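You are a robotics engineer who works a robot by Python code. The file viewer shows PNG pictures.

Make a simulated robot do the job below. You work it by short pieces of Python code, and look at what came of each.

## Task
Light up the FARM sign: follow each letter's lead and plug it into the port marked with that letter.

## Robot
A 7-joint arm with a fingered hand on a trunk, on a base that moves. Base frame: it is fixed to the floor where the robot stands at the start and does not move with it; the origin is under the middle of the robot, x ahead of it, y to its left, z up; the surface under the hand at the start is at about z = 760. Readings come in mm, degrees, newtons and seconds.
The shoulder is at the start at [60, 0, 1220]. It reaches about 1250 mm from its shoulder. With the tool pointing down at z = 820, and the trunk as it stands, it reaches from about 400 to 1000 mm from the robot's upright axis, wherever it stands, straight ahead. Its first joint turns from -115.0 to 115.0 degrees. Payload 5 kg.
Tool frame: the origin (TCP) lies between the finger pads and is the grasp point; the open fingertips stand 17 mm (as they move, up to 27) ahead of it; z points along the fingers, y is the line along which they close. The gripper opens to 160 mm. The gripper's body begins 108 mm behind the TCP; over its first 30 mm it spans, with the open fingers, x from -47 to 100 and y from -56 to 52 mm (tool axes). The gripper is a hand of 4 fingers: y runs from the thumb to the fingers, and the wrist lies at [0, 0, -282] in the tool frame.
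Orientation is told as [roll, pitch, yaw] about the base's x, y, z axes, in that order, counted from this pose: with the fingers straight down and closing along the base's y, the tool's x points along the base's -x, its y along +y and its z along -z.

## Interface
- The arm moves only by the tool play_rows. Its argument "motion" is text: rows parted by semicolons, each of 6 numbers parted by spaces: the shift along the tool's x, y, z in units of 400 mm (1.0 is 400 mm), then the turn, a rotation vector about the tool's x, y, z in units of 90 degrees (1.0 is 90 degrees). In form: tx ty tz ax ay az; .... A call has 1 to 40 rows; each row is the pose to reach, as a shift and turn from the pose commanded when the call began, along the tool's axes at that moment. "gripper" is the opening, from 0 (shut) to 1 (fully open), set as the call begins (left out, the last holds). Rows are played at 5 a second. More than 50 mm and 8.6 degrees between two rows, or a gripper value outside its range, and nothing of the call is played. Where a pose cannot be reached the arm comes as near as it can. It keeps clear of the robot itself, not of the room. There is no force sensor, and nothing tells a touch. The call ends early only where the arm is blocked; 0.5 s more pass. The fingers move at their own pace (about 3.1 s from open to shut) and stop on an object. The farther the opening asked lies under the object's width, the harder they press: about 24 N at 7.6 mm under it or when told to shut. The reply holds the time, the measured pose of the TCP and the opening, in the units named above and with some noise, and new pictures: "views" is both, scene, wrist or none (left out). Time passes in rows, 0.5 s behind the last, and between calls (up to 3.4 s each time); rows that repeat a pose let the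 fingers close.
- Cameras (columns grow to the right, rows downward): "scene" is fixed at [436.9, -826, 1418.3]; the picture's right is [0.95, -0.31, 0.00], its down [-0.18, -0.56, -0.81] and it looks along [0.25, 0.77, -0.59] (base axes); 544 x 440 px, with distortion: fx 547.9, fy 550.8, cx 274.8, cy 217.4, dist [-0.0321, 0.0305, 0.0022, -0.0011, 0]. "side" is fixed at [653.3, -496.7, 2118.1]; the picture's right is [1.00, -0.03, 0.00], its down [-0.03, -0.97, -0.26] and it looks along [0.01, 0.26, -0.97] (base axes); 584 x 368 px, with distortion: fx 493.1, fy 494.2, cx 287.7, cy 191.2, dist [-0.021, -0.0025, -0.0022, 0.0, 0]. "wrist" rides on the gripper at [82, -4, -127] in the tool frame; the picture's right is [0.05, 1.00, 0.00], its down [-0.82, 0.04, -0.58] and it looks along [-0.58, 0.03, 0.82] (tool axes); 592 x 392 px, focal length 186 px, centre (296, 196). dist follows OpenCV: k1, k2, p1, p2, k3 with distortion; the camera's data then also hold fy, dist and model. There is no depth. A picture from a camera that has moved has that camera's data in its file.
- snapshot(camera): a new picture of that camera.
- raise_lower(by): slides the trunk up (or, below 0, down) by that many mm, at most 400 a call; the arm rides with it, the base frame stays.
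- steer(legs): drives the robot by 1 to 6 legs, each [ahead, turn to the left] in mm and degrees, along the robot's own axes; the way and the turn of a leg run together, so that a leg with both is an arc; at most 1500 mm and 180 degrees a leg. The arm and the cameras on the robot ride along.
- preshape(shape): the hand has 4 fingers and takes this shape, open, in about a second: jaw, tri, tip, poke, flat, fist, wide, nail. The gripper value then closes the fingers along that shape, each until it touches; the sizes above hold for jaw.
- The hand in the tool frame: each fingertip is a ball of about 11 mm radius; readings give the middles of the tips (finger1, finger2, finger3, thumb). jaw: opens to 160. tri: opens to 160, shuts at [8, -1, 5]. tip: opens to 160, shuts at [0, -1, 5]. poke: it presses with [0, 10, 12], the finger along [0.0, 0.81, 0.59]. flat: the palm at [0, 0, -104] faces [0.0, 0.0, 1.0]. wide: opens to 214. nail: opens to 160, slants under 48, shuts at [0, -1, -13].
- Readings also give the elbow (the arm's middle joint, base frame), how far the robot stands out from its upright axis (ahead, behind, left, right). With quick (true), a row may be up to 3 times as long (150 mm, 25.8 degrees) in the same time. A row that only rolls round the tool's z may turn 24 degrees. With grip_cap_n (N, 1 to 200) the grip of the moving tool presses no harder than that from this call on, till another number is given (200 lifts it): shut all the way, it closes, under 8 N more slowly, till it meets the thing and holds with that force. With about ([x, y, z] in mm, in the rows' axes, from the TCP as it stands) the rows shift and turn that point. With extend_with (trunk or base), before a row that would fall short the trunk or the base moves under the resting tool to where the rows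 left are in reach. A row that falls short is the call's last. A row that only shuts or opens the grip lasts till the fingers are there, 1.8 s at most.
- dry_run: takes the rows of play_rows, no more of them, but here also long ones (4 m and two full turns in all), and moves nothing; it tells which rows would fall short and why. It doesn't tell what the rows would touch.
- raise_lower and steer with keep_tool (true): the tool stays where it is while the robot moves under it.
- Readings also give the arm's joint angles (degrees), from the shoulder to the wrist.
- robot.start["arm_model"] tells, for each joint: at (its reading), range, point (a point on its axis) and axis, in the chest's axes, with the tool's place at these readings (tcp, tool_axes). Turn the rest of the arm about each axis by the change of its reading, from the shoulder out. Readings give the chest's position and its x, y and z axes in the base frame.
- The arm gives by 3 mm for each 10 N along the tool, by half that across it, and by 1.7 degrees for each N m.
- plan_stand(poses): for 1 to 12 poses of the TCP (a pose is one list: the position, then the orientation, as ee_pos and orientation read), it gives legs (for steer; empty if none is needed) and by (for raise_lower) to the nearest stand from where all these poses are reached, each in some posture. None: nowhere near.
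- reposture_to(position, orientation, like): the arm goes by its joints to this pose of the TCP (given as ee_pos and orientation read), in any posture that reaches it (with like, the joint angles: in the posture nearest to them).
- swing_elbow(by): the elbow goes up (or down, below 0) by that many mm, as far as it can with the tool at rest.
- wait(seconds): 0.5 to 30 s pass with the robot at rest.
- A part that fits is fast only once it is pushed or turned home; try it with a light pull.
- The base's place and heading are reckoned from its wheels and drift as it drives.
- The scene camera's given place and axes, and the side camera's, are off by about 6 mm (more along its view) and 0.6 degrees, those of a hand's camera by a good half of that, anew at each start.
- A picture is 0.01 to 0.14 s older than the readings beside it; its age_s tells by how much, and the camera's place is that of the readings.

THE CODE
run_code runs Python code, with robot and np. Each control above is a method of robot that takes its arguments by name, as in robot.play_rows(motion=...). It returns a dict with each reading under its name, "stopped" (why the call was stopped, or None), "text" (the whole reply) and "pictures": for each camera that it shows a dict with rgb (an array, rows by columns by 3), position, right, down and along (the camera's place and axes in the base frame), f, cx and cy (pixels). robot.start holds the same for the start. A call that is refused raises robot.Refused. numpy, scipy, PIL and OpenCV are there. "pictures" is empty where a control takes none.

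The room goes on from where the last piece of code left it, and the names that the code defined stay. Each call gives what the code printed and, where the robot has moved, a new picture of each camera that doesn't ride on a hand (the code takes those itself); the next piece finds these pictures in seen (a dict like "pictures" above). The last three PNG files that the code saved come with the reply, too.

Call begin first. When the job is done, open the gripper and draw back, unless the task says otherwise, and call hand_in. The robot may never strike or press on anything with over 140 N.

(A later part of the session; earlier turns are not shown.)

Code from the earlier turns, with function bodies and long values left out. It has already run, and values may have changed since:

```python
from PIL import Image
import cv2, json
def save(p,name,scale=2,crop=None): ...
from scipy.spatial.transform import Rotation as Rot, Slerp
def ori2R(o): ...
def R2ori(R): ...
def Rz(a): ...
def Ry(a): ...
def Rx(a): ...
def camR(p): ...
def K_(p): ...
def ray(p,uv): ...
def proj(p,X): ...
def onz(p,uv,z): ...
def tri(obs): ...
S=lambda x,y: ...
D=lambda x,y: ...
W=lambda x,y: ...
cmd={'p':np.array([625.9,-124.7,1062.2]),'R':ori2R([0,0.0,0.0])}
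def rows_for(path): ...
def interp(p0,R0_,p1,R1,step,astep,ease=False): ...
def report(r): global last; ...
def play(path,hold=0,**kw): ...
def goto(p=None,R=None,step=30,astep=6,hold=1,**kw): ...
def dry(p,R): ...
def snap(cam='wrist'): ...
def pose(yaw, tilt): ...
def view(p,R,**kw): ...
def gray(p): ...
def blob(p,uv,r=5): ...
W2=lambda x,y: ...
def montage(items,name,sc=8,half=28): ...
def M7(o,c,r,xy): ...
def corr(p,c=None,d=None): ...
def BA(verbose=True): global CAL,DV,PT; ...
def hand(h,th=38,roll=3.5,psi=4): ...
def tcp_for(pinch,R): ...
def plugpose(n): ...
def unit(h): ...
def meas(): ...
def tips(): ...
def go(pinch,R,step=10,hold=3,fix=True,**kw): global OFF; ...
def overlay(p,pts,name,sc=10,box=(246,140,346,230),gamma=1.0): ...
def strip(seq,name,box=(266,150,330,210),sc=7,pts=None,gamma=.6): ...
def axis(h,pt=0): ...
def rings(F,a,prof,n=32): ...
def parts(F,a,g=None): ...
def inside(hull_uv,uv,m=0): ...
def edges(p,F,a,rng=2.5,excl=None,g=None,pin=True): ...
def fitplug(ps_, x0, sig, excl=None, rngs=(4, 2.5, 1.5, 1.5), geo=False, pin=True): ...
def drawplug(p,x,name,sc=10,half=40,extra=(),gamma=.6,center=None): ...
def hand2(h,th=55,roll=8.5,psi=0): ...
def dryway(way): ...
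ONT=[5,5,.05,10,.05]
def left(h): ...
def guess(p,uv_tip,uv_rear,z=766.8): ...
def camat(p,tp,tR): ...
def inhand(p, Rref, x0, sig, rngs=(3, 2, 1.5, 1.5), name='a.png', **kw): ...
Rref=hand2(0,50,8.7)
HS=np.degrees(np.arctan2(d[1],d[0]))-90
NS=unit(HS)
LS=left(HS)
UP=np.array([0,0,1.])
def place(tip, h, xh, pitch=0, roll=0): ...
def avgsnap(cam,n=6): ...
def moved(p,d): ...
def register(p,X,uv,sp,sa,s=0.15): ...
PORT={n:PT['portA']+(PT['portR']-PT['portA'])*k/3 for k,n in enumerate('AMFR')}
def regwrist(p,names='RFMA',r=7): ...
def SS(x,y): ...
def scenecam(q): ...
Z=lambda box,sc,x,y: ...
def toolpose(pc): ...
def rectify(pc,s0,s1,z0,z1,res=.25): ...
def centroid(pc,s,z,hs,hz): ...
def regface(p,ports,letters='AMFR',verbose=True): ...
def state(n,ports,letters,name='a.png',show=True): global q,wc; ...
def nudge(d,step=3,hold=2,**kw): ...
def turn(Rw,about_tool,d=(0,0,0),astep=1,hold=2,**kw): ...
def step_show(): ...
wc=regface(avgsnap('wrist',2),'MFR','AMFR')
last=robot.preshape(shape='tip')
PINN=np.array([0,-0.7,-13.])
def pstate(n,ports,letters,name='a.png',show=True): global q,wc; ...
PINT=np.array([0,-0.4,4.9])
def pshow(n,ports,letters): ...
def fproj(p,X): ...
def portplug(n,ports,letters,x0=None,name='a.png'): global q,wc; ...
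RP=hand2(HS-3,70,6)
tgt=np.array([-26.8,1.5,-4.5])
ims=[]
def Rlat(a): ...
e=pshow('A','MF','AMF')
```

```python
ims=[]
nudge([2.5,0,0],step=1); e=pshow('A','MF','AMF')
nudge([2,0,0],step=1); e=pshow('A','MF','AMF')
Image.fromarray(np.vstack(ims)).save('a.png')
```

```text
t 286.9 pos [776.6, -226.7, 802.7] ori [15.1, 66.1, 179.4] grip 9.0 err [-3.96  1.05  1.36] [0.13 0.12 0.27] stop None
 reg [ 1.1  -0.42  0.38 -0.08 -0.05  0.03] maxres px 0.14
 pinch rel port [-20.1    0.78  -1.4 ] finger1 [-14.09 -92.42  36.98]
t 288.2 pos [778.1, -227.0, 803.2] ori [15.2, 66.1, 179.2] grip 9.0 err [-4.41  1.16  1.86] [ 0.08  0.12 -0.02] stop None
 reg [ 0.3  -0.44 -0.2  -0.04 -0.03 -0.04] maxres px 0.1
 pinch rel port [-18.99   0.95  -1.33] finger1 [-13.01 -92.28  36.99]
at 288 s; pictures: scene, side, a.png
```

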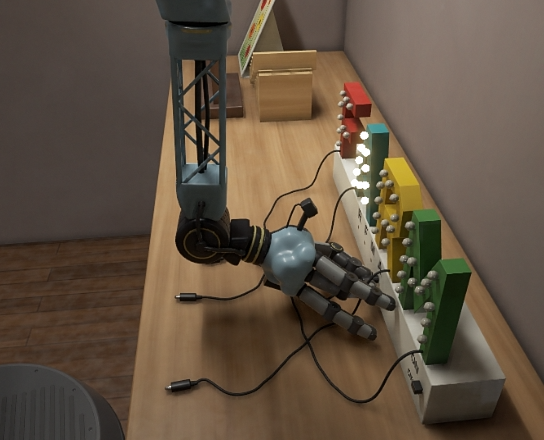

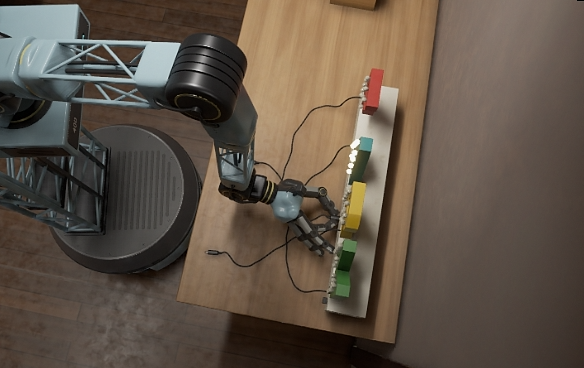

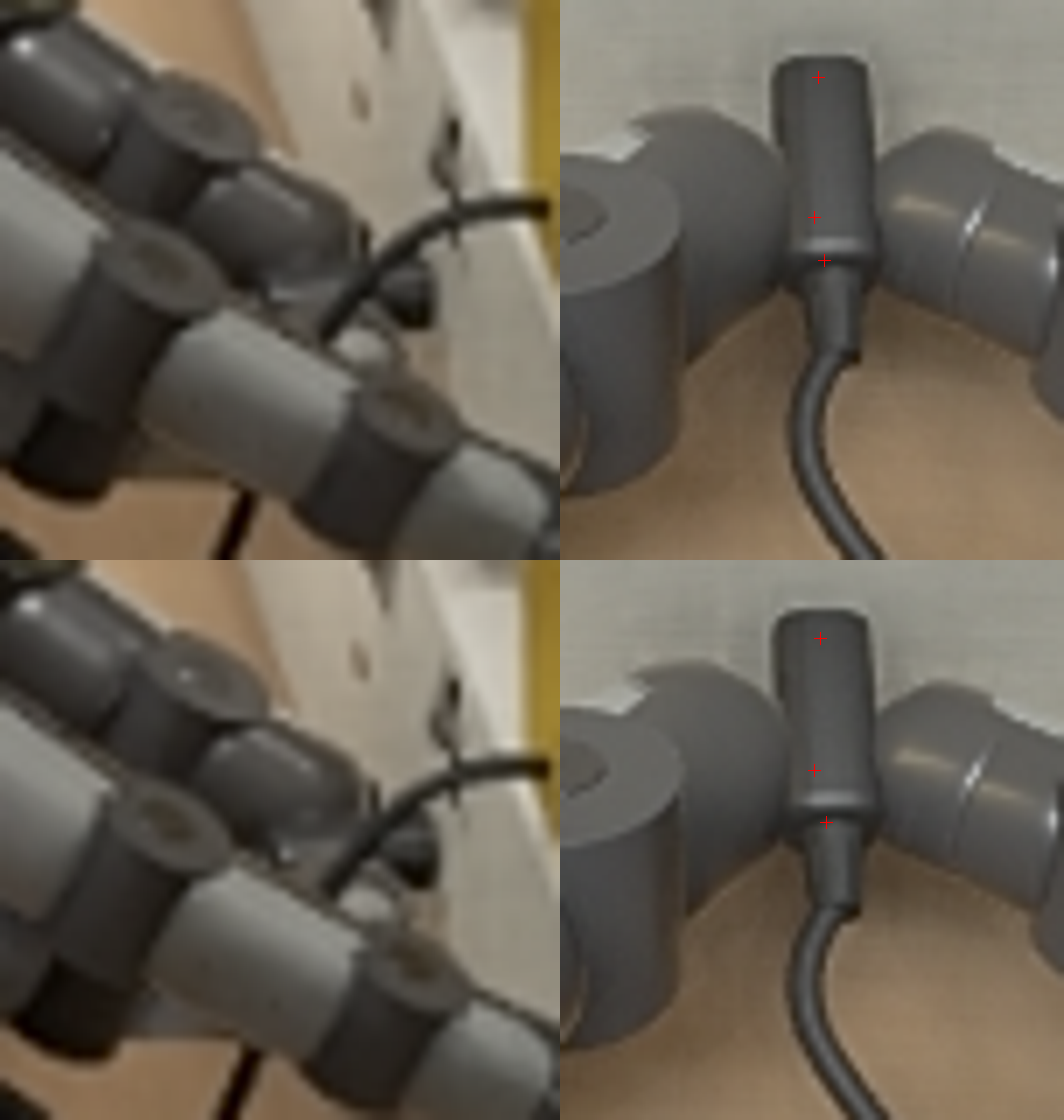

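```python
ims=[]
nudge([1.5,0,0],step=1); e=pshow('A','MF','AMF')
nudge([-7.5,0,-0.3],step=2); e=pshow('A','MF','AMF')
nudge([1.3,0,0],step=2,hold=0)
goto(gripper=0.125,hold=5)
nudge([-8,0,35],step=7,hold=0); nudge([-55,0,25],step=12,hold=3)
Image.fromarray(np.vstack(ims)).save('b.png')
xp=portplug('A','MFR','AMFR',[*(PORT['A']),HS,0]); save(wc,'c.png',2)
```

```text
t 289.1 pos [778.2, -227.0, 803.1] ori [15.1, 66.0, 179.2] grip 9.1 err [-5.78  1.48  1.76] [0.13 0.22 0.07] stop None
 reg [ 0.34 -0.36 -0.22 -0.03 -0.03 -0.05] maxres px 0.07
 pinch rel port [-18.81   1.01  -1.48] finger1 [-12.81 -92.23  36.81]
t 290.6 pos [777.7, -227.8, 801.5] ori [15.2, 66.3, 179.3] grip 9.1 err [ 1.05 -0.89  0.46] [ 0.08 -0.08  0.08] stop None
 reg [ 0.36  0.27  0.34 -0.05 -0.04  0.01] maxres px 0.13
 pinch rel port [-19.59   1.03  -1.11] finger1 [-13.65 -92.17  37.29]
t 290.9 pos [777.8, -227.8, 801.3] ori [15.2, 66.3, 179.3] grip 9.1 err [-0.12 -0.62  0.26] [ 0.08 -0.08  0.08] stop None
t 292.9 pos [777.7, -227.8, 801.3] ori [15.3, 66.3, 179.3] grip 19.7 err [-0.22 -0.62  0.26] [ 0.04 -0.08 -0.01] stop None
t 294.6 pos [769.8, -223.4, 838.3] ori [15.3, 66.3, 179.3] grip 19.6 err [-0.29  2.11  2.26] [ 0.04 -0.08 -0.01] stop None
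t 296.4 pos [716.4, -212.1, 862.6] ori [15.3, 66.3, 179.4] grip 19.6 err [0.09 1.92 1.56] [ 0.04 -0.08  0.09] stop None
 reg [-0.38 -0.41 -0.15  0.06 -0.02  0.05] maxres px 0.34
fit [ 803.11 -232.82  801.02  -11.79   -2.34] n [37, 28] rms px 0.3959155013573369
 front [ 0.62  0.14 -0.73] rear [-26.15   0.01   0.36] ball [ 7.42  0.17 -1.01] yaw 0.27408805458354024 pitch -2.3431726519168605
at 296 s; pictures: scene, side, b.png, a.png, c.png
```

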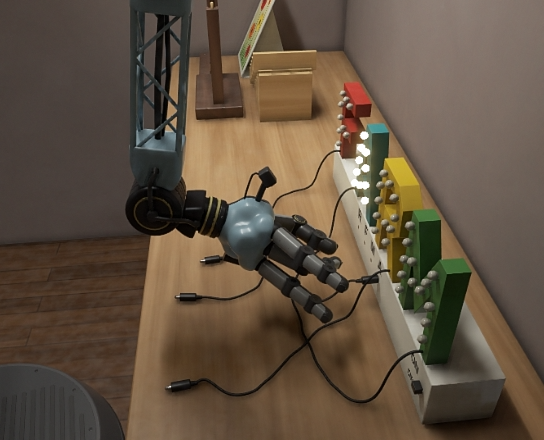

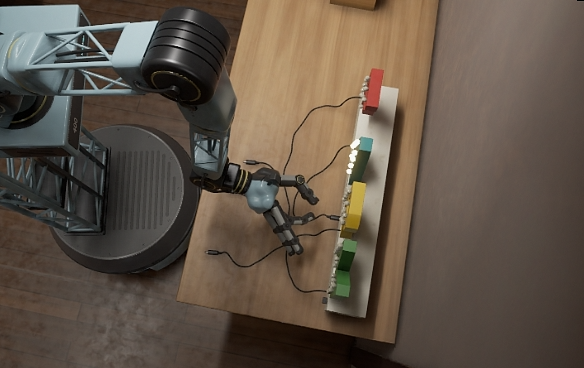

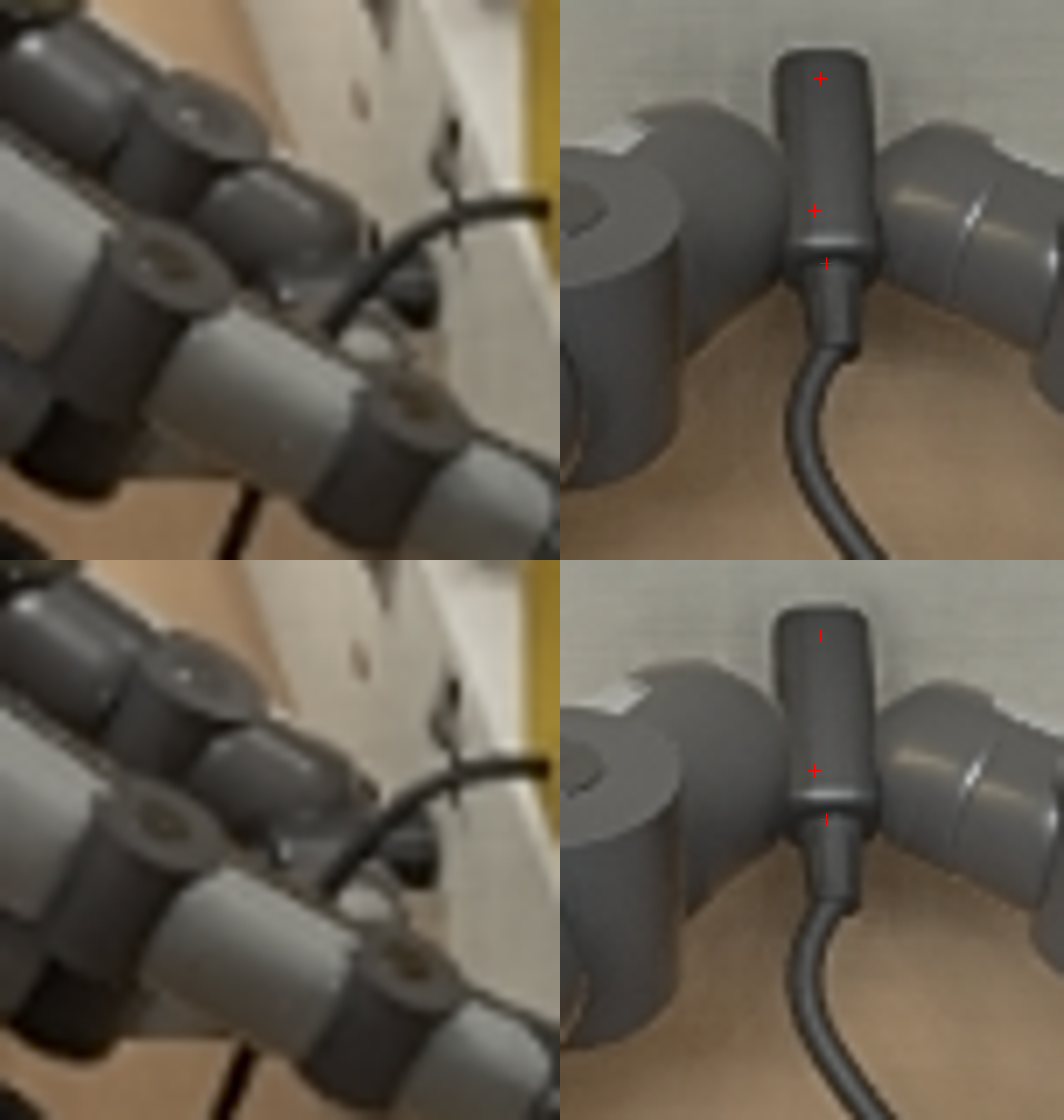

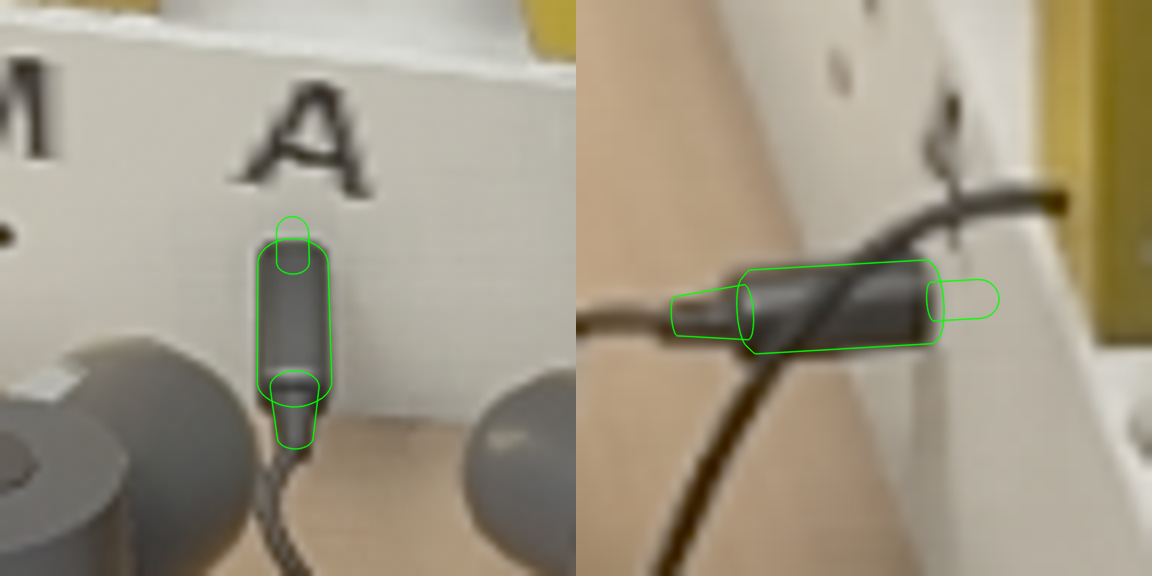

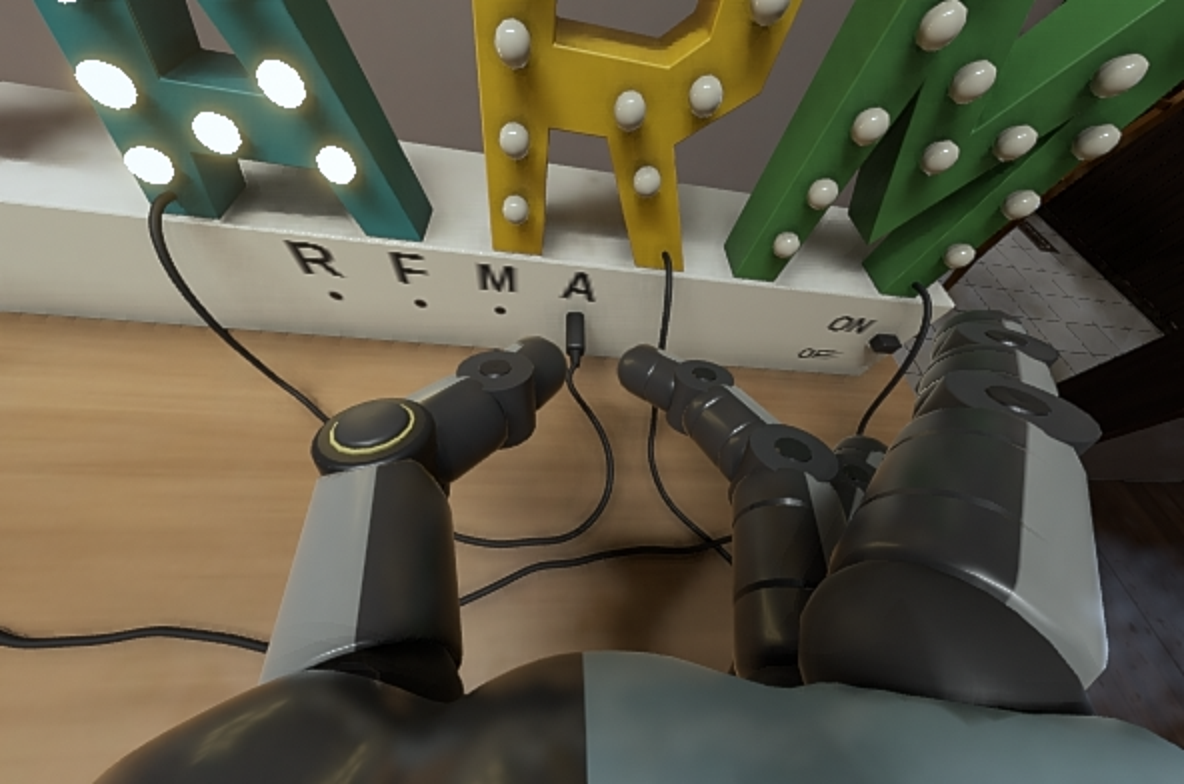

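```python
goto([640,-180,960],pose(-192,-25),step=25,hold=0,gripper=0.9)
goto([600,-170,1000],pose(-150,0),step=25,hold=0,astep=8)
goto([600,-170,1000],pose(-60,0),step=25,hold=0,astep=8)
goto([570,-150,980],pose(-12,0),step=25,hold=3,astep=8); print(last['joint angles'])
def topmap(pc,name,x0=400,x1=900,y0=-500,y1=200,sc=1.5,z=763,marks=()):
    xs=np.arange(x1,x0,-1/sc); ys=np.arange(y1,y0,-1/sc); Y,X=np.meshgrid(ys,xs)
    uv=fproj(pc,np.c_[X.ravel(),Y.ravel(),np.full(X.size,z)]).astype(np.float32)
    im=cv2.remap(np.asarray(pc['rgb']).astype(np.uint8),uv[:,0].reshape(X.shape),uv[:,1].reshape(X.shape),cv2.INTER_CUBIC)
    for x in range(x0,x1+1,50):
        for y in range(y0,y1+1,50):
            c=(int((y1-y)*sc),int((x1-x)*sc)); cv2.drawMarker(im,c,(0,0,255),cv2.MARKER_CROSS,6,1)
            if x%100==0 and y%100==0: cv2.putText(im,f'{x},{y}',(c[0]+3,c[1]-3),0,.36,(0,0,255),1,cv2.LINE_AA)
    for m in marks: cv2.circle(im,(int((y1-m[1])*sc),int((x1-m[0])*sc)),int(11*sc),(255,0,0),1,cv2.LINE_AA)
    Image.fromarray(im).save(name)
p=snap(); topmap(corr(p),'a.png')
```

```text
t 298.5 pos [640.3, -179.5, 962.8] ori [0.1, 25.3, 167.9] grip 134.2 err [0.3 0.5 2.8] [-0.15 -0.27 -0.14] stop None
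t 300.5 pos [598.8, -171.1, 1001.5] ori [-0.1, 0.2, -149.9] grip 143.5 err [-1.2 -1.1  1.5] [ 0.19 -0.12  0.1 ] stop None
t 303.3 pos [601.2, -168.7, 1001.4] ori [0.1, 0.1, -59.7] grip 143.5 err [1.2 1.3 1.4] [ 0.14 -0.04  0.3 ] stop None
t 305.1 pos [569.2, -151.5, 981.6] ori [0.1, -0.2, -11.9] grip 143.5 err [-0.8 -1.5  1.6] [ 0.06 -0.22  0.1 ] stop None
[63.9, 44.3, 59.9, 123.5, -56.5, 46.4, -44.9]
at 305 s; pictures: scene, side, a.png
```

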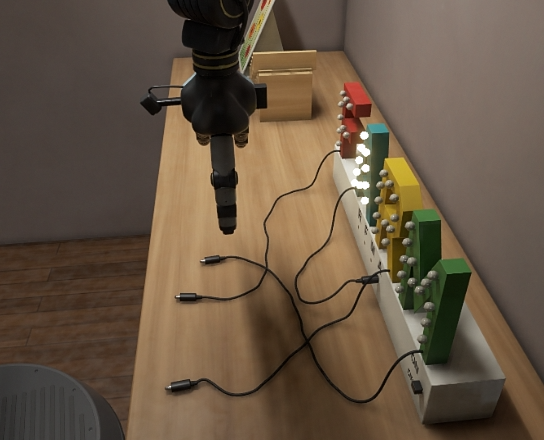

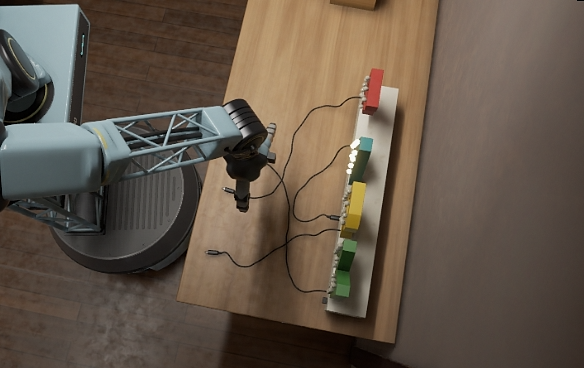

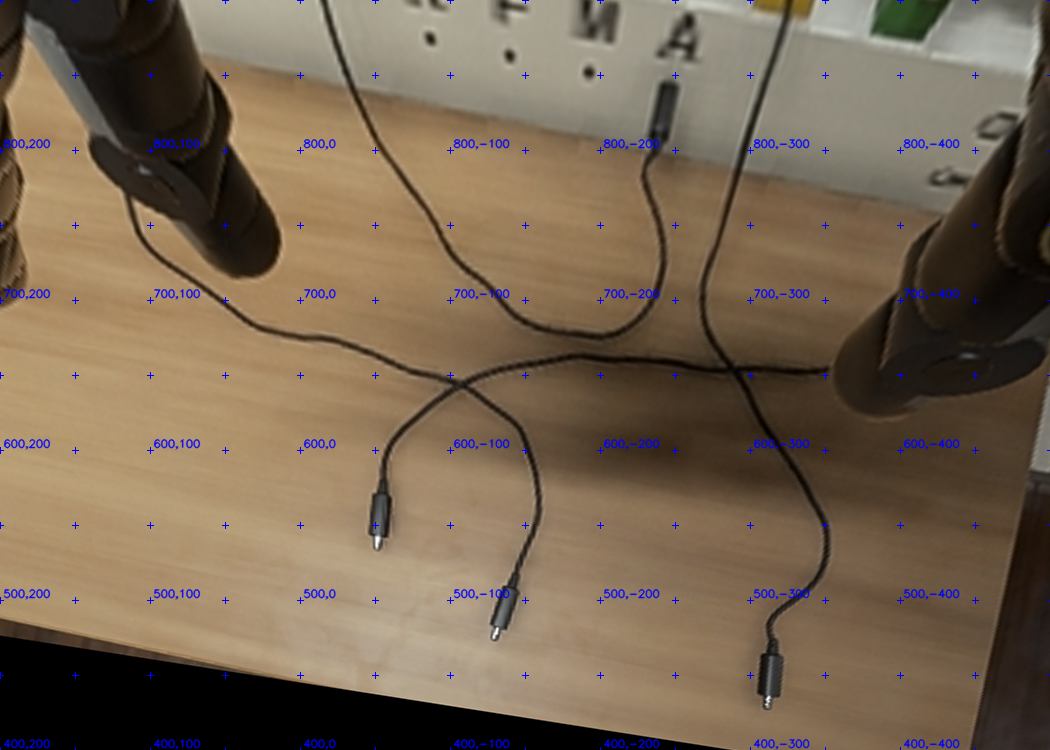

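```python
def repost(p,R,like):
    r=robot.reposture_to(position=[float(v) for v in p],orientation=[float(v) for v in R2ori(R)],like=like)
    cmd['p'],cmd['R']=np.array(p,float),R; report(r); print(r['joint angles'])
last=robot.preshape(shape='nail'); PIN=PINN
f,h=plugpose('M'); xM=np.array([*f[:2],766.8,h,0])
repost([560,-60,960],hand2(h,0,0),[6,35,0,118,0,30,-80])
OFF=np.array([0,0.3,1.1])
def align(x,Rf,back,zs,lat=0,**kw):
    ims=[]
    for z in zs:
        R=Rf(x[3]); pin=x[:3]-back*unit(x[3])+lat*left(x[3]); pin[2]=z
        go(pin,R,step=15,fix=False,**kw); kw={}
        p=snap(); x=fitplug([corr(p)],x,ONT,rngs=(4,2.5,1.5,1.5)); ims.append(drawplug(corr(p),x,'a.png',sc=6))
    Image.fromarray(np.hstack(ims)).save('a.png'); print(tips())
    return x
up2=lambda h:hand2(h,0,0)
xM=align(xM,up2,16,(830,790),gripper=0.14,hold=14)
```

```text
t 310.6 pos [561.7, -59.9, 959.3] ori [0.0, 0.0, -5.0] grip 159.1 err [ 1.7  0.1 -0.7] [ 0.    0.   -0.11] stop None
[13.1, 27.9, 7.2, 127.4, -8.0, 25.1, -84.5]
t 315.4 pos [557.5, -53.2, 817.3] ori [0.0, 0.0, -5.0] grip 22.3 err [-1.22  0.18  1.4 ] [ 0.    0.   -0.11] stop None
  pinch err [-1.22 -0.12  0.3 ] OFF [0.  0.3 1.1]
fit [ 541.85  -52.09  766.8  -185.03    0.  ] n [70] rms px 0.1783658173257997
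t 316.7 pos [557.1, -52.8, 774.9] ori [0.0, 0.0, -5.0] grip 22.3 err [-0.75  0.29 -1.  ] [0.   0.   0.03] stop None
  pinch err [-0.75 -0.01 -2.1 ] OFF [0.  0.3 1.1]
fit [ 541.97  -51.9   766.8  -185.21    0.  ] n [59] rms px 0.1517863996305543
[[538.22  72.12 786.8 ]
 [559.23 -31.91 786.8 ]
 [598.29  69.17 789.7 ]
 [554.74 -76.38 789.  ]]
at 317 s; pictures: scene, side, a.png
```

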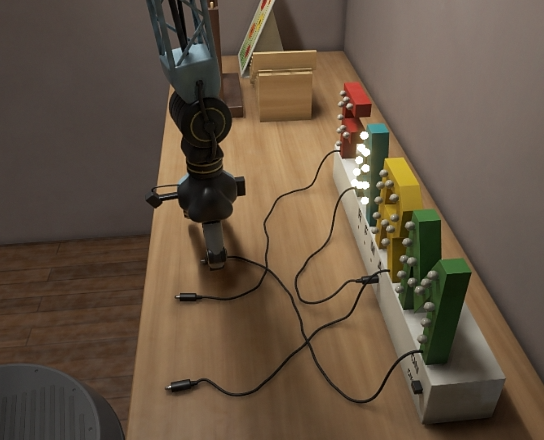

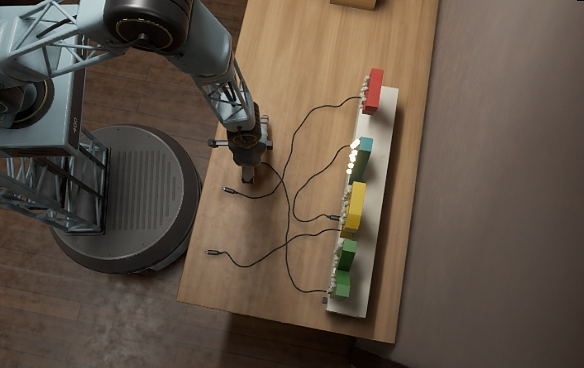

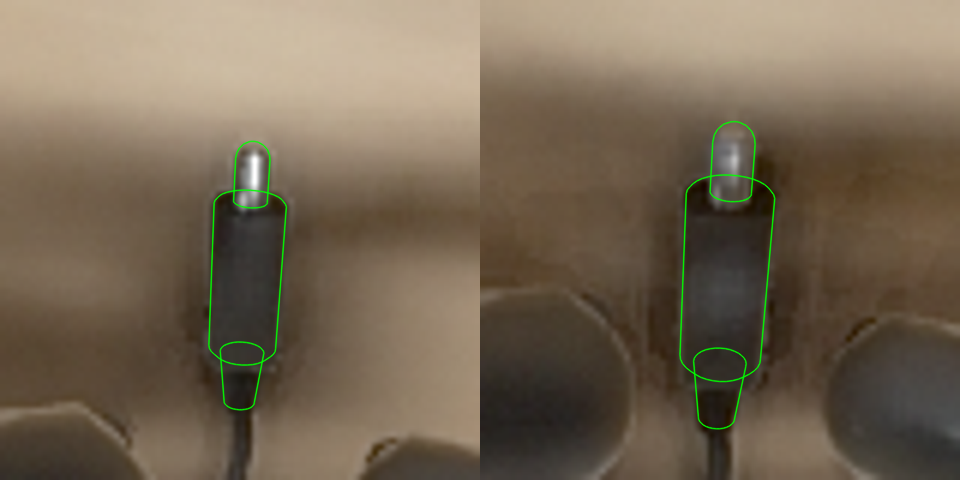

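```python
def pick_up(x,Rf,back=16):
    R=Rf(x[3]); pin=x[:3]-back*unit(x[3]); seq=[]
    for z in (777,772.3):
        pin[2]=z; go(pin,R,step=5,fix=False,hold=2); print(tips()[:,2])
    seq.append(snap())
    goto(gripper=0.02,grip_cap_n=200,hold=6); seq.append(snap())
    pin[2]=790; go(pin,R,step=3,fix=False,hold=0)
    pin[2]=805; go(pin,R,step=6,fix=False); print(last['fingertips']); seq.append(snap())
    strip(seq,'t.png',box=(266,160,330,230),sc=5)
    return pin
pin=pick_up(xM,up2)
```

```text
t 317.8 pos [559.3, -52.8, 763.0] ori [0.0, 0.0, -5.0] grip 22.3 err [1.34 0.15 0.1 ] [0.   0.   0.21] stop None
  pinch err [ 1.34 -0.15 -1.  ] OFF [0.  0.3 1.1]
[774.9 774.9 777.8 777.1]
t 318.5 pos [558.9, -52.9, 758.8] ori [0.0, 0.0, -5.0] grip 22.2 err [0.94 0.05 0.6 ] [0.   0.   0.21] stop None
  pinch err [ 0.94 -0.25 -0.5 ] OFF [0.  0.3 1.1]
[770.7 770.7 773.6 772.9]
t 320.6 pos [558.5, -51.4, 761.6] ori [1.3, -0.1, -5.0] grip 6.0 err [0.54 1.55 3.4 ] [ 1.29 -0.22  0.21] stop None
t 322.2 pos [558.0, -52.5, 775.3] ori [0.1, -0.1, -5.0] grip 6.0 err [ 0.04  0.45 -0.6 ] [ 0.09 -0.11  0.21] stop None
  pinch err [ 0.04  0.15 -1.7 ] OFF [0.  0.3 1.1]
t 323.4 pos [558.6, -53.1, 791.7] ori [0.0, 0.0, -5.0] grip 6.0 err [ 0.64 -0.15  0.8 ] [0.   0.   0.21] stop None
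  pinch err [ 0.64 -0.45 -0.3 ] OFF [0.  0.3 1.1]
[[30.1, 105.9, 0.1], [-0.4, 12.2, -11.9], [-29.5, 98.1, 4.0], [-0.4, -17.2, -13.8]]
at 323 s; pictures: scene, side, t.png
```

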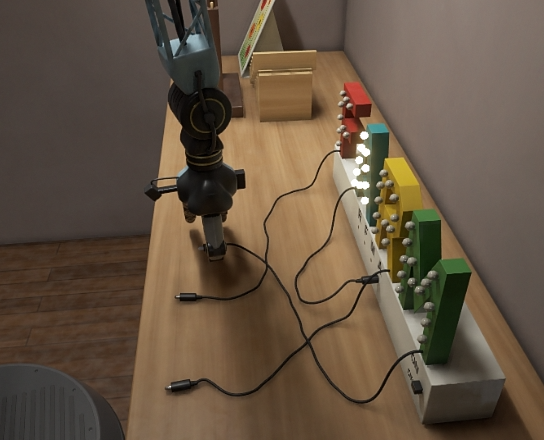

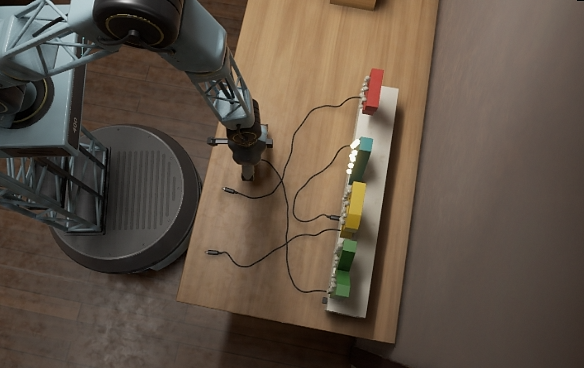

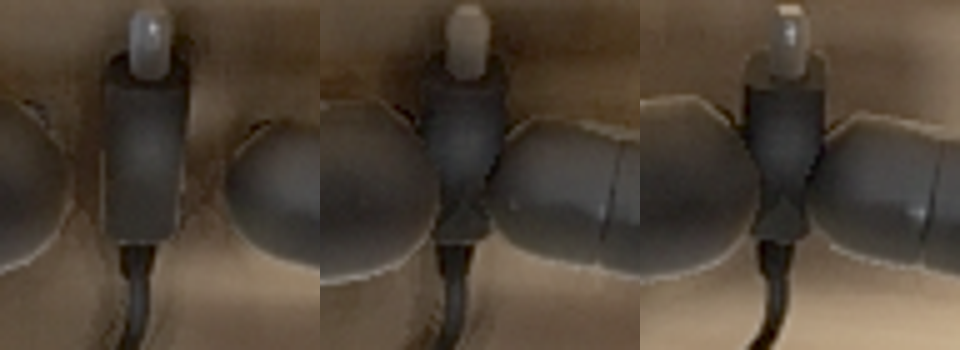

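```python
go([560,-53,828],up2(-185),step=10,hold=0,fix=False)
go([590,-30,832],up2(-250),step=15,hold=0,fix=False)
go([640,-25,832],up2(-300),step=15,hold=0,fix=False)
go([690,-45,825],up2(-348),step=15,hold=3,fix=False); print(last['joint angles'])
p=snap(); save(p,'a.png',2)
```

```text
t 324.5 pos [558.8, -53.0, 814.0] ori [0.0, 0.0, -5.0] grip 6.0 err [-1.26 -0.4   0.1 ] [ 0.  0. -0.] stop None
  pinch err [-1.26 -0.7  -1.  ] OFF [0.  0.3 1.1]
t 327.1 pos [590.1, -29.5, 818.4] ori [0.2, 0.0, -69.9] grip 6.0 err [-0.56  0.56  0.5 ] [ 0.07 -0.19  0.1 ] stop None
  pinch err [-0.56  0.26 -0.6 ] OFF [0.  0.3 1.1]
t 329.4 pos [641.3, -25.9, 817.9] ori [-0.1, -0.2, -119.9] grip 6.0 err [ 0.69 -0.25  0.  ] [-0.12  0.19  0.1 ] stop None
  pinch err [ 0.69 -0.55 -1.1 ] OFF [0.  0.3 1.1]
t 331.6 pos [689.3, -47.0, 811.0] ori [0.0, 0.0, -168.0] grip 6.0 err [-0.85 -1.02  0.1 ] [ 0.  0. -0.] stop None
  pinch err [-0.85 -1.32 -1.  ] OFF [0.  0.3 1.1]
[-19.8, 56.4, -31.2, 106.5, 52.9, 32.8, 31.3]
at 332 s; pictures: scene, side, a.png
```

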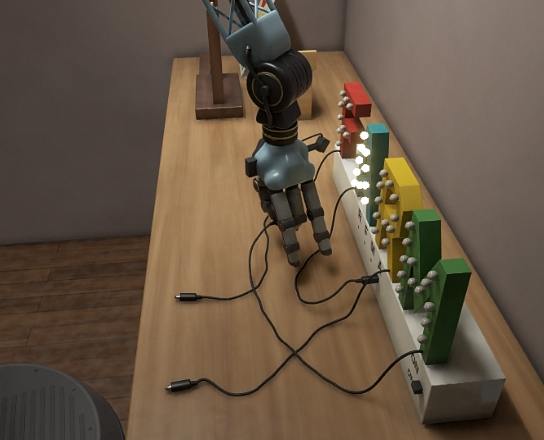

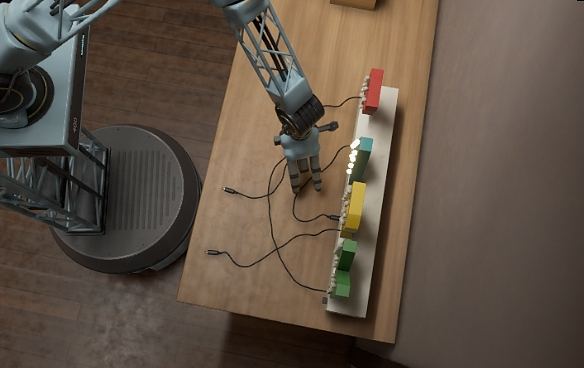

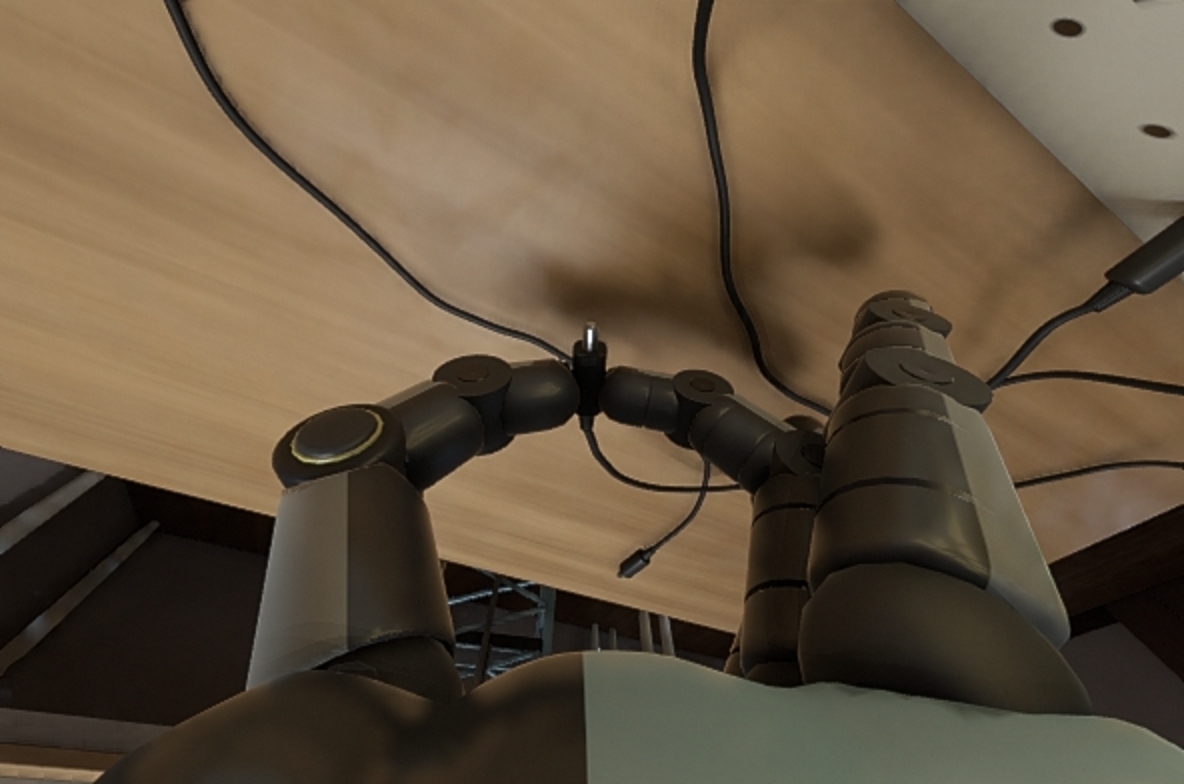

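```python
def put_down(xy,Rf):
    go([*xy,795],Rf,step=10,hold=0,fix=False,gripper=0.0,grip_cap_n=6)
    go([*xy,775.8],Rf,step=4,hold=2,fix=False); print(tips()[:,2])
    goto(gripper=0.08,hold=4,grip_cap_n=200); goto(gripper=0.2,hold=3)
    p=snap()
    go([*xy,815],Rf,step=8,hold=3,fix=False)
    return p
OFF=np.array([0,0,0.4])
put_down([714,-52],hand2(10,0,7))
lean=lambda h:hand2(h,50,9.2)
go([700,-52,825],lean(15),step=10,hold=3,fix=False,gripper=0.3)
p=snap(); save(p,'a.png',2)
```

```text
t 332.9 pos [714.4, -54.4, 782.2] ori [6.8, 0.3, -169.9] grip 6.3 err [ 0.   -0.16  0.42] [ 0.25 -0.26  0.1 ] stop None
  pinch err [ 0.   -0.16  0.02] OFF [0.  0.  0.4]
t 334.4 pos [713.5, -54.9, 761.9] ori [7.0, 0.2, -169.8] grip 6.3 err [-0.9  -0.66 -0.68] [ 0.04 -0.2   0.2 ] stop None
  pinch err [-0.9  -0.66 -1.08] OFF [0.  0.  0.4]
[776.29 775.63 768.47 773.67]
t 336.2 pos [713.5, -54.9, 761.9] ori [7.0, 0.2, -169.8] grip 11.3 err [-0.9  -0.66 -0.68] [ 0.04 -0.2   0.2 ] stop None
t 337.8 pos [713.5, -54.9, 761.7] ori [6.7, 0.3, -169.8] grip 31.5 err [-0.9  -0.66 -0.88] [ 0.35 -0.24  0.2 ] stop None
t 339.5 pos [714.3, -53.8, 802.8] ori [6.7, 0.3, -169.8] grip 31.5 err [-0.1   0.44  1.02] [ 0.35 -0.24  0.2 ] stop None
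  pinch err [-0.1   0.44  0.62] OFF [0.  0.  0.4]
t 343.0 pos [711.9, -51.1, 816.6] ori [14.3, 49.2, -154.0] grip 48.7 err [1.76 0.28 0.14] [-0.06 -0.11  0.09] stop None
  pinch err [ 1.76  0.28 -0.26] OFF [0.  0.  0.4]
at 343 s; pictures: scene, side, a.png
```

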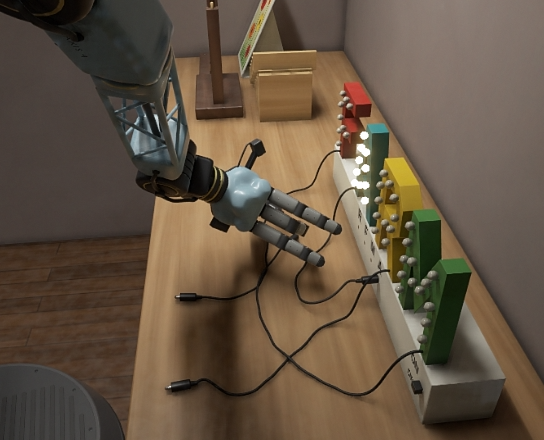

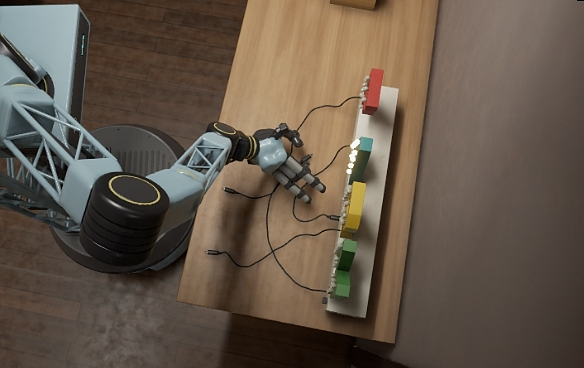

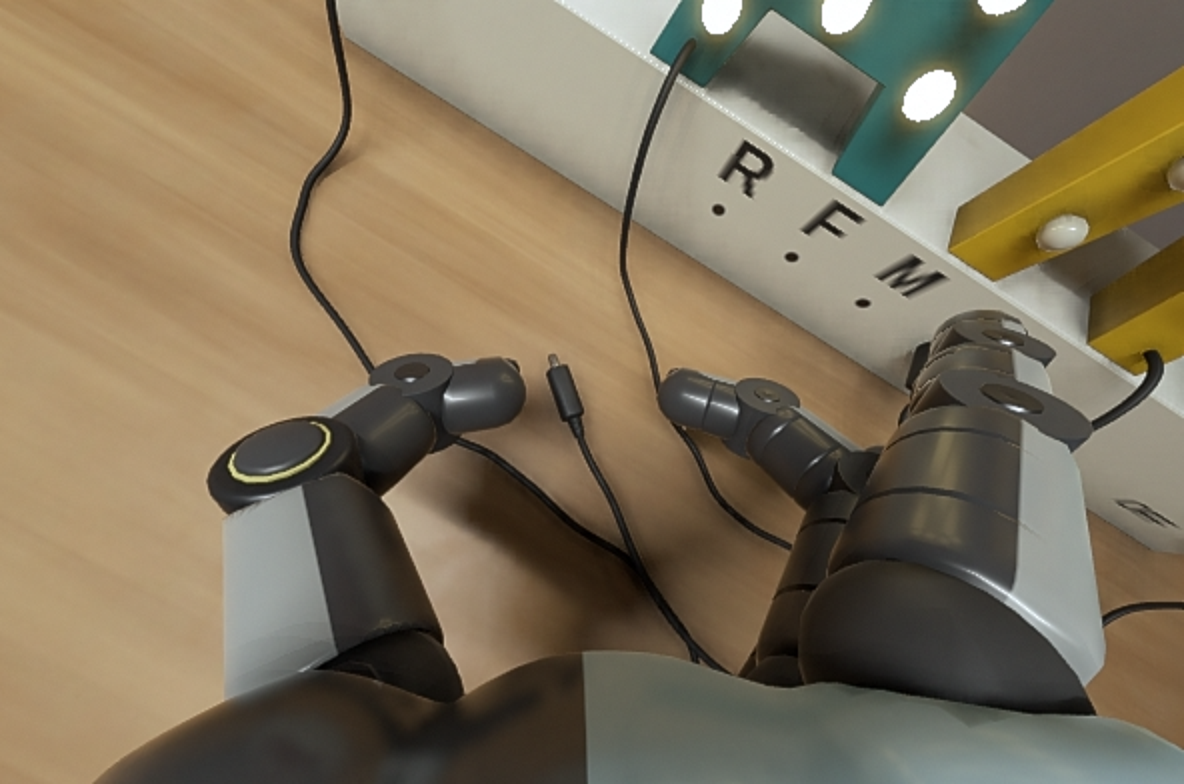

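```python
xM=guess(p,W2(552,354),W2(572,415)); xM=fitplug([corr(p)],xM,ONT,rngs=(3,2,1.5)); print(last['joint angles'])
R=lean(xM[3]); pin=xM[:3]-27.5*unit(xM[3]); pin[2]=775
if dryway([(tcp_for(pin+[0,0,35],R),R),(tcp_for(pin,R),R)]):
    xM=align(xM,lean,27.5,(810,788),lat=1.2,gripper=0.135,hold=5); print(last['joint angles'])
```

```text
fit [726.09 -37.91 766.81  37.16  -0.  ] n [71] rms px 0.49777779596490807
[48.1, 69.1, 38.9, 128.6, -2.0, -49.2, 28.0]
every row is in reach
fingertips at the last pose, as now bent (base frame): [[791.0, -140.0, 819.0], [727.0, -82.0, 779.0], [765.0, -169.0, 774.0], [682.0, -27.0, 770.0]]
t 344.9 pos [713.0, -49.2, 800.9] ori [14.1, 49.1, -132.5] grip 21.7 err [ 0.39 -0.04 -0.56] [-0.    0.04 -0.42] stop None
  pinch err [ 0.39 -0.04 -0.96] OFF [0.  0.  0.4]
fit [726.76 -38.17 766.82  37.54  -0.01] n [74] rms px 0.3545534240193145
t 346.0 pos [712.5, -51.0, 780.1] ori [14.1, 49.1, -131.9] grip 21.3 err [-0.85 -1.48  0.64] [-0.    0.04 -0.2 ] stop None
  pinch err [-0.85 -1.48  0.24] OFF [0.  0.  0.4]
fit [725.76 -38.95 766.84  38.05  -0.01] n [82] rms px 0.4592686159976988
[[ 791.59 -140.58  832.32]
 [ 717.4   -71.3   790.36]
 [ 763.3  -167.29  785.21]
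 [ 688.9   -37.27  785.17]]
[56.2, 74.6, 39.9, 119.9, -26.1, -25.3, 25.2]
at 346 s; pictures: scene, side, a.png
```

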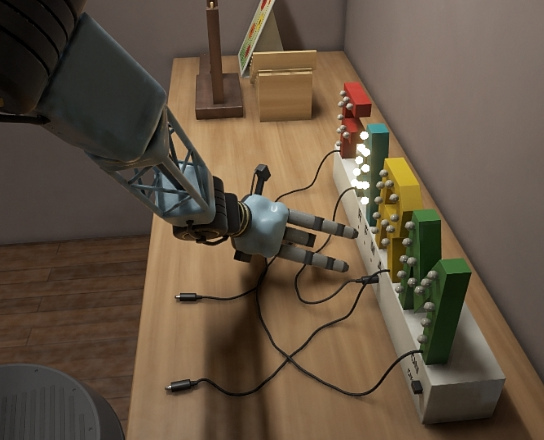

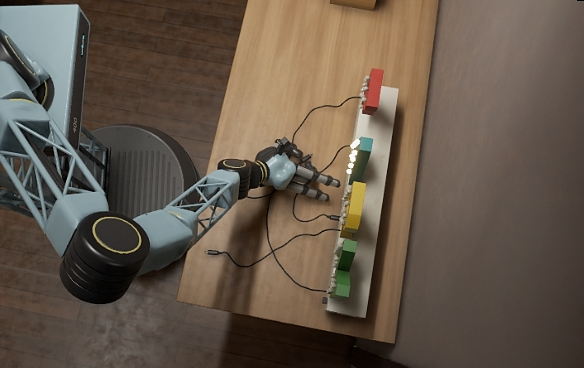

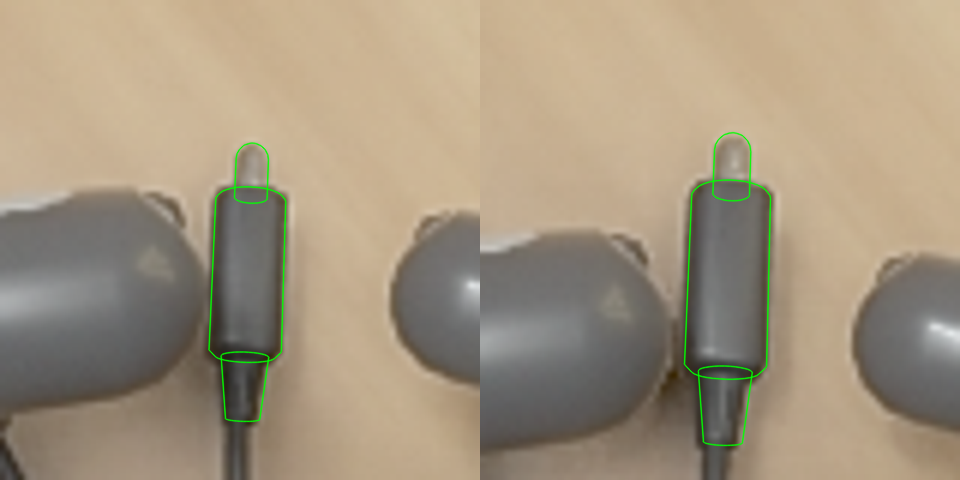

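```python
def pick_lean(x,back=27.5,Rf=None,zs=(778,774.8)):
    Rf=Rf or lean
    p=snap(); pc=corr(p); x=fitplug([pc],x,ONT,rngs=(2.5,1.5,1.5)); tp,tR=toolpose(pc)
    d=(x[:3]-back*unit(x[3])+1.2*left(x[3]))-(tp+tR@PIN); pin=cmd['p']+cmd['R']@PIN+d; R=Rf(x[3]); print('shift',d[:2])
    for z in zs:
        pin[2]=z-OFF[2]; goto(tcp_for(pin,R),R,step=4,hold=3); print(tips()[:,2])
    seq=[snap()]
    goto(gripper=0.0,grip_cap_n=200,hold=4); seq.append(snap())
    pin[2]=779; goto(tcp_for(pin,R),R,step=2,hold=1)
    pin[2]=798; goto(tcp_for(pin,R),R,step=4,hold=3); print(last['fingertips']); seq.append(snap())
    strip(seq,'t.png',box=(266,148,330,218),sc=6)
    return x
xM=pick_lean(xM)
```

```text
fit [725.76 -38.94 766.86  38.05  -0.02] n [82] rms px 0.45922957956624466
shift [-1.04  0.97]
t 347.3 pos [712.3, -48.4, 770.8] ori [13.7, 49.1, -131.5] grip 21.5 err [0.02 0.07 1.34] [0.17 0.24 0.  ] stop None
[822.48 780.98 775.38 775.88]
t 348.2 pos [712.7, -49.9, 769.6] ori [13.1, 49.0, -132.2] grip 21.1 err [ 0.42 -1.43  3.34] [ 0.36  0.6  -0.25] stop None
[820.48 779.68 773.48 774.87]
t 350.7 pos [712.6, -50.0, 769.9] ori [14.3, 49.0, -131.4] grip 0.2 err [ 0.32 -1.53  3.64] [-0.17  0.01 -0.35] stop None
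t 352.0 pos [712.0, -48.7, 770.9] ori [15.2, 48.8, -130.6] grip 0.0 err [-0.28 -0.23  0.04] [-0.7  -0.31 -0.23] stop None
t 353.8 pos [712.7, -47.8, 789.9] ori [14.0, 49.1, -131.4] grip 0.0 err [0.42 0.67 0.04] [ 0.04  0.09 -0.13] stop None
[[30.6, 94.3, 4.4], [-0.1, 8.0, -9.8], [-30.7, 94.0, 3.6], [-0.6, -18.9, -13.5]]
at 354 s; pictures: scene, side, t.png
```

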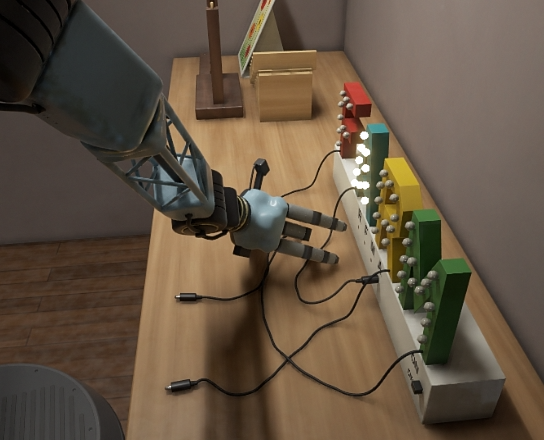

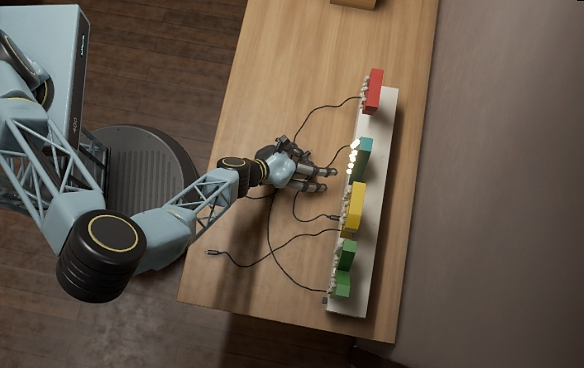

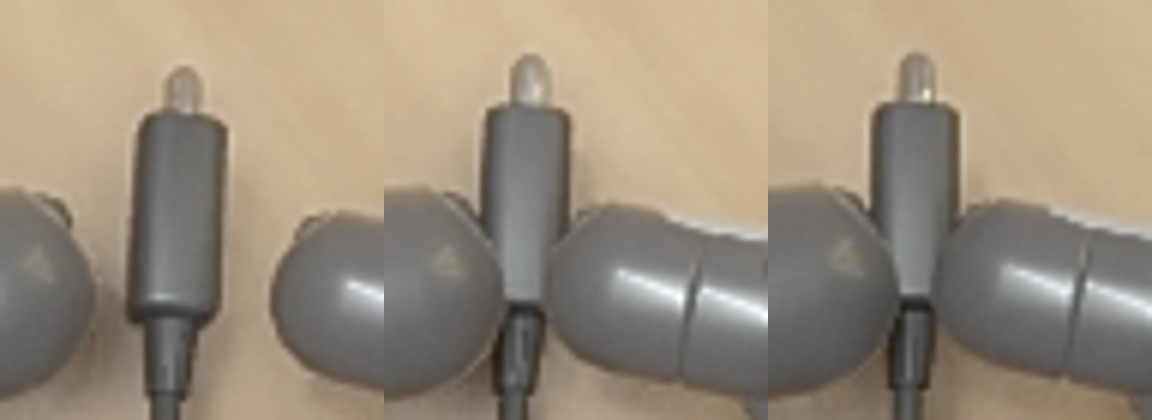

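```python
seq=[snap()]
goto(gripper=0.0,grip_cap_n=12,hold=12); print(last['fingertips']); seq.append(snap())
last=robot.wait(seconds=3); print(last['fingertips'],last['grip_width']); seq.append(snap())
strip(seq,'t.png',box=(266,148,330,218),sc=6)
xh,im=inhand(seq[-1],Rref,[28.5,2.5,-9,0,0],[4,4,.05,5,.05],pin=False,rngs=(4,2.5,1.5,1.5))
```

```text
t 356.5 pos [712.7, -47.8, 789.8] ori [14.0, 49.1, -131.4] grip 0.0 err [ 0.42  0.67 -0.06] [ 0.04  0.09 -0.13] stop None
[[30.1, 97.6, 2.6], [0.1, 8.0, -9.0], [-30.1, 97.2, 3.4], [-0.6, -18.9, -13.5]]
[[30.1, 97.6, 2.6], [0.1, 8.0, -9.0], [-30.1, 97.2, 3.4], [-0.6, -18.9, -13.5]] 0.0
fit [28.19  2.87 -8.99  1.56 -0.  ] n [38] rms px 0.28691561518825665
at 360 s; pictures: scene, side, t.png, a.png
```

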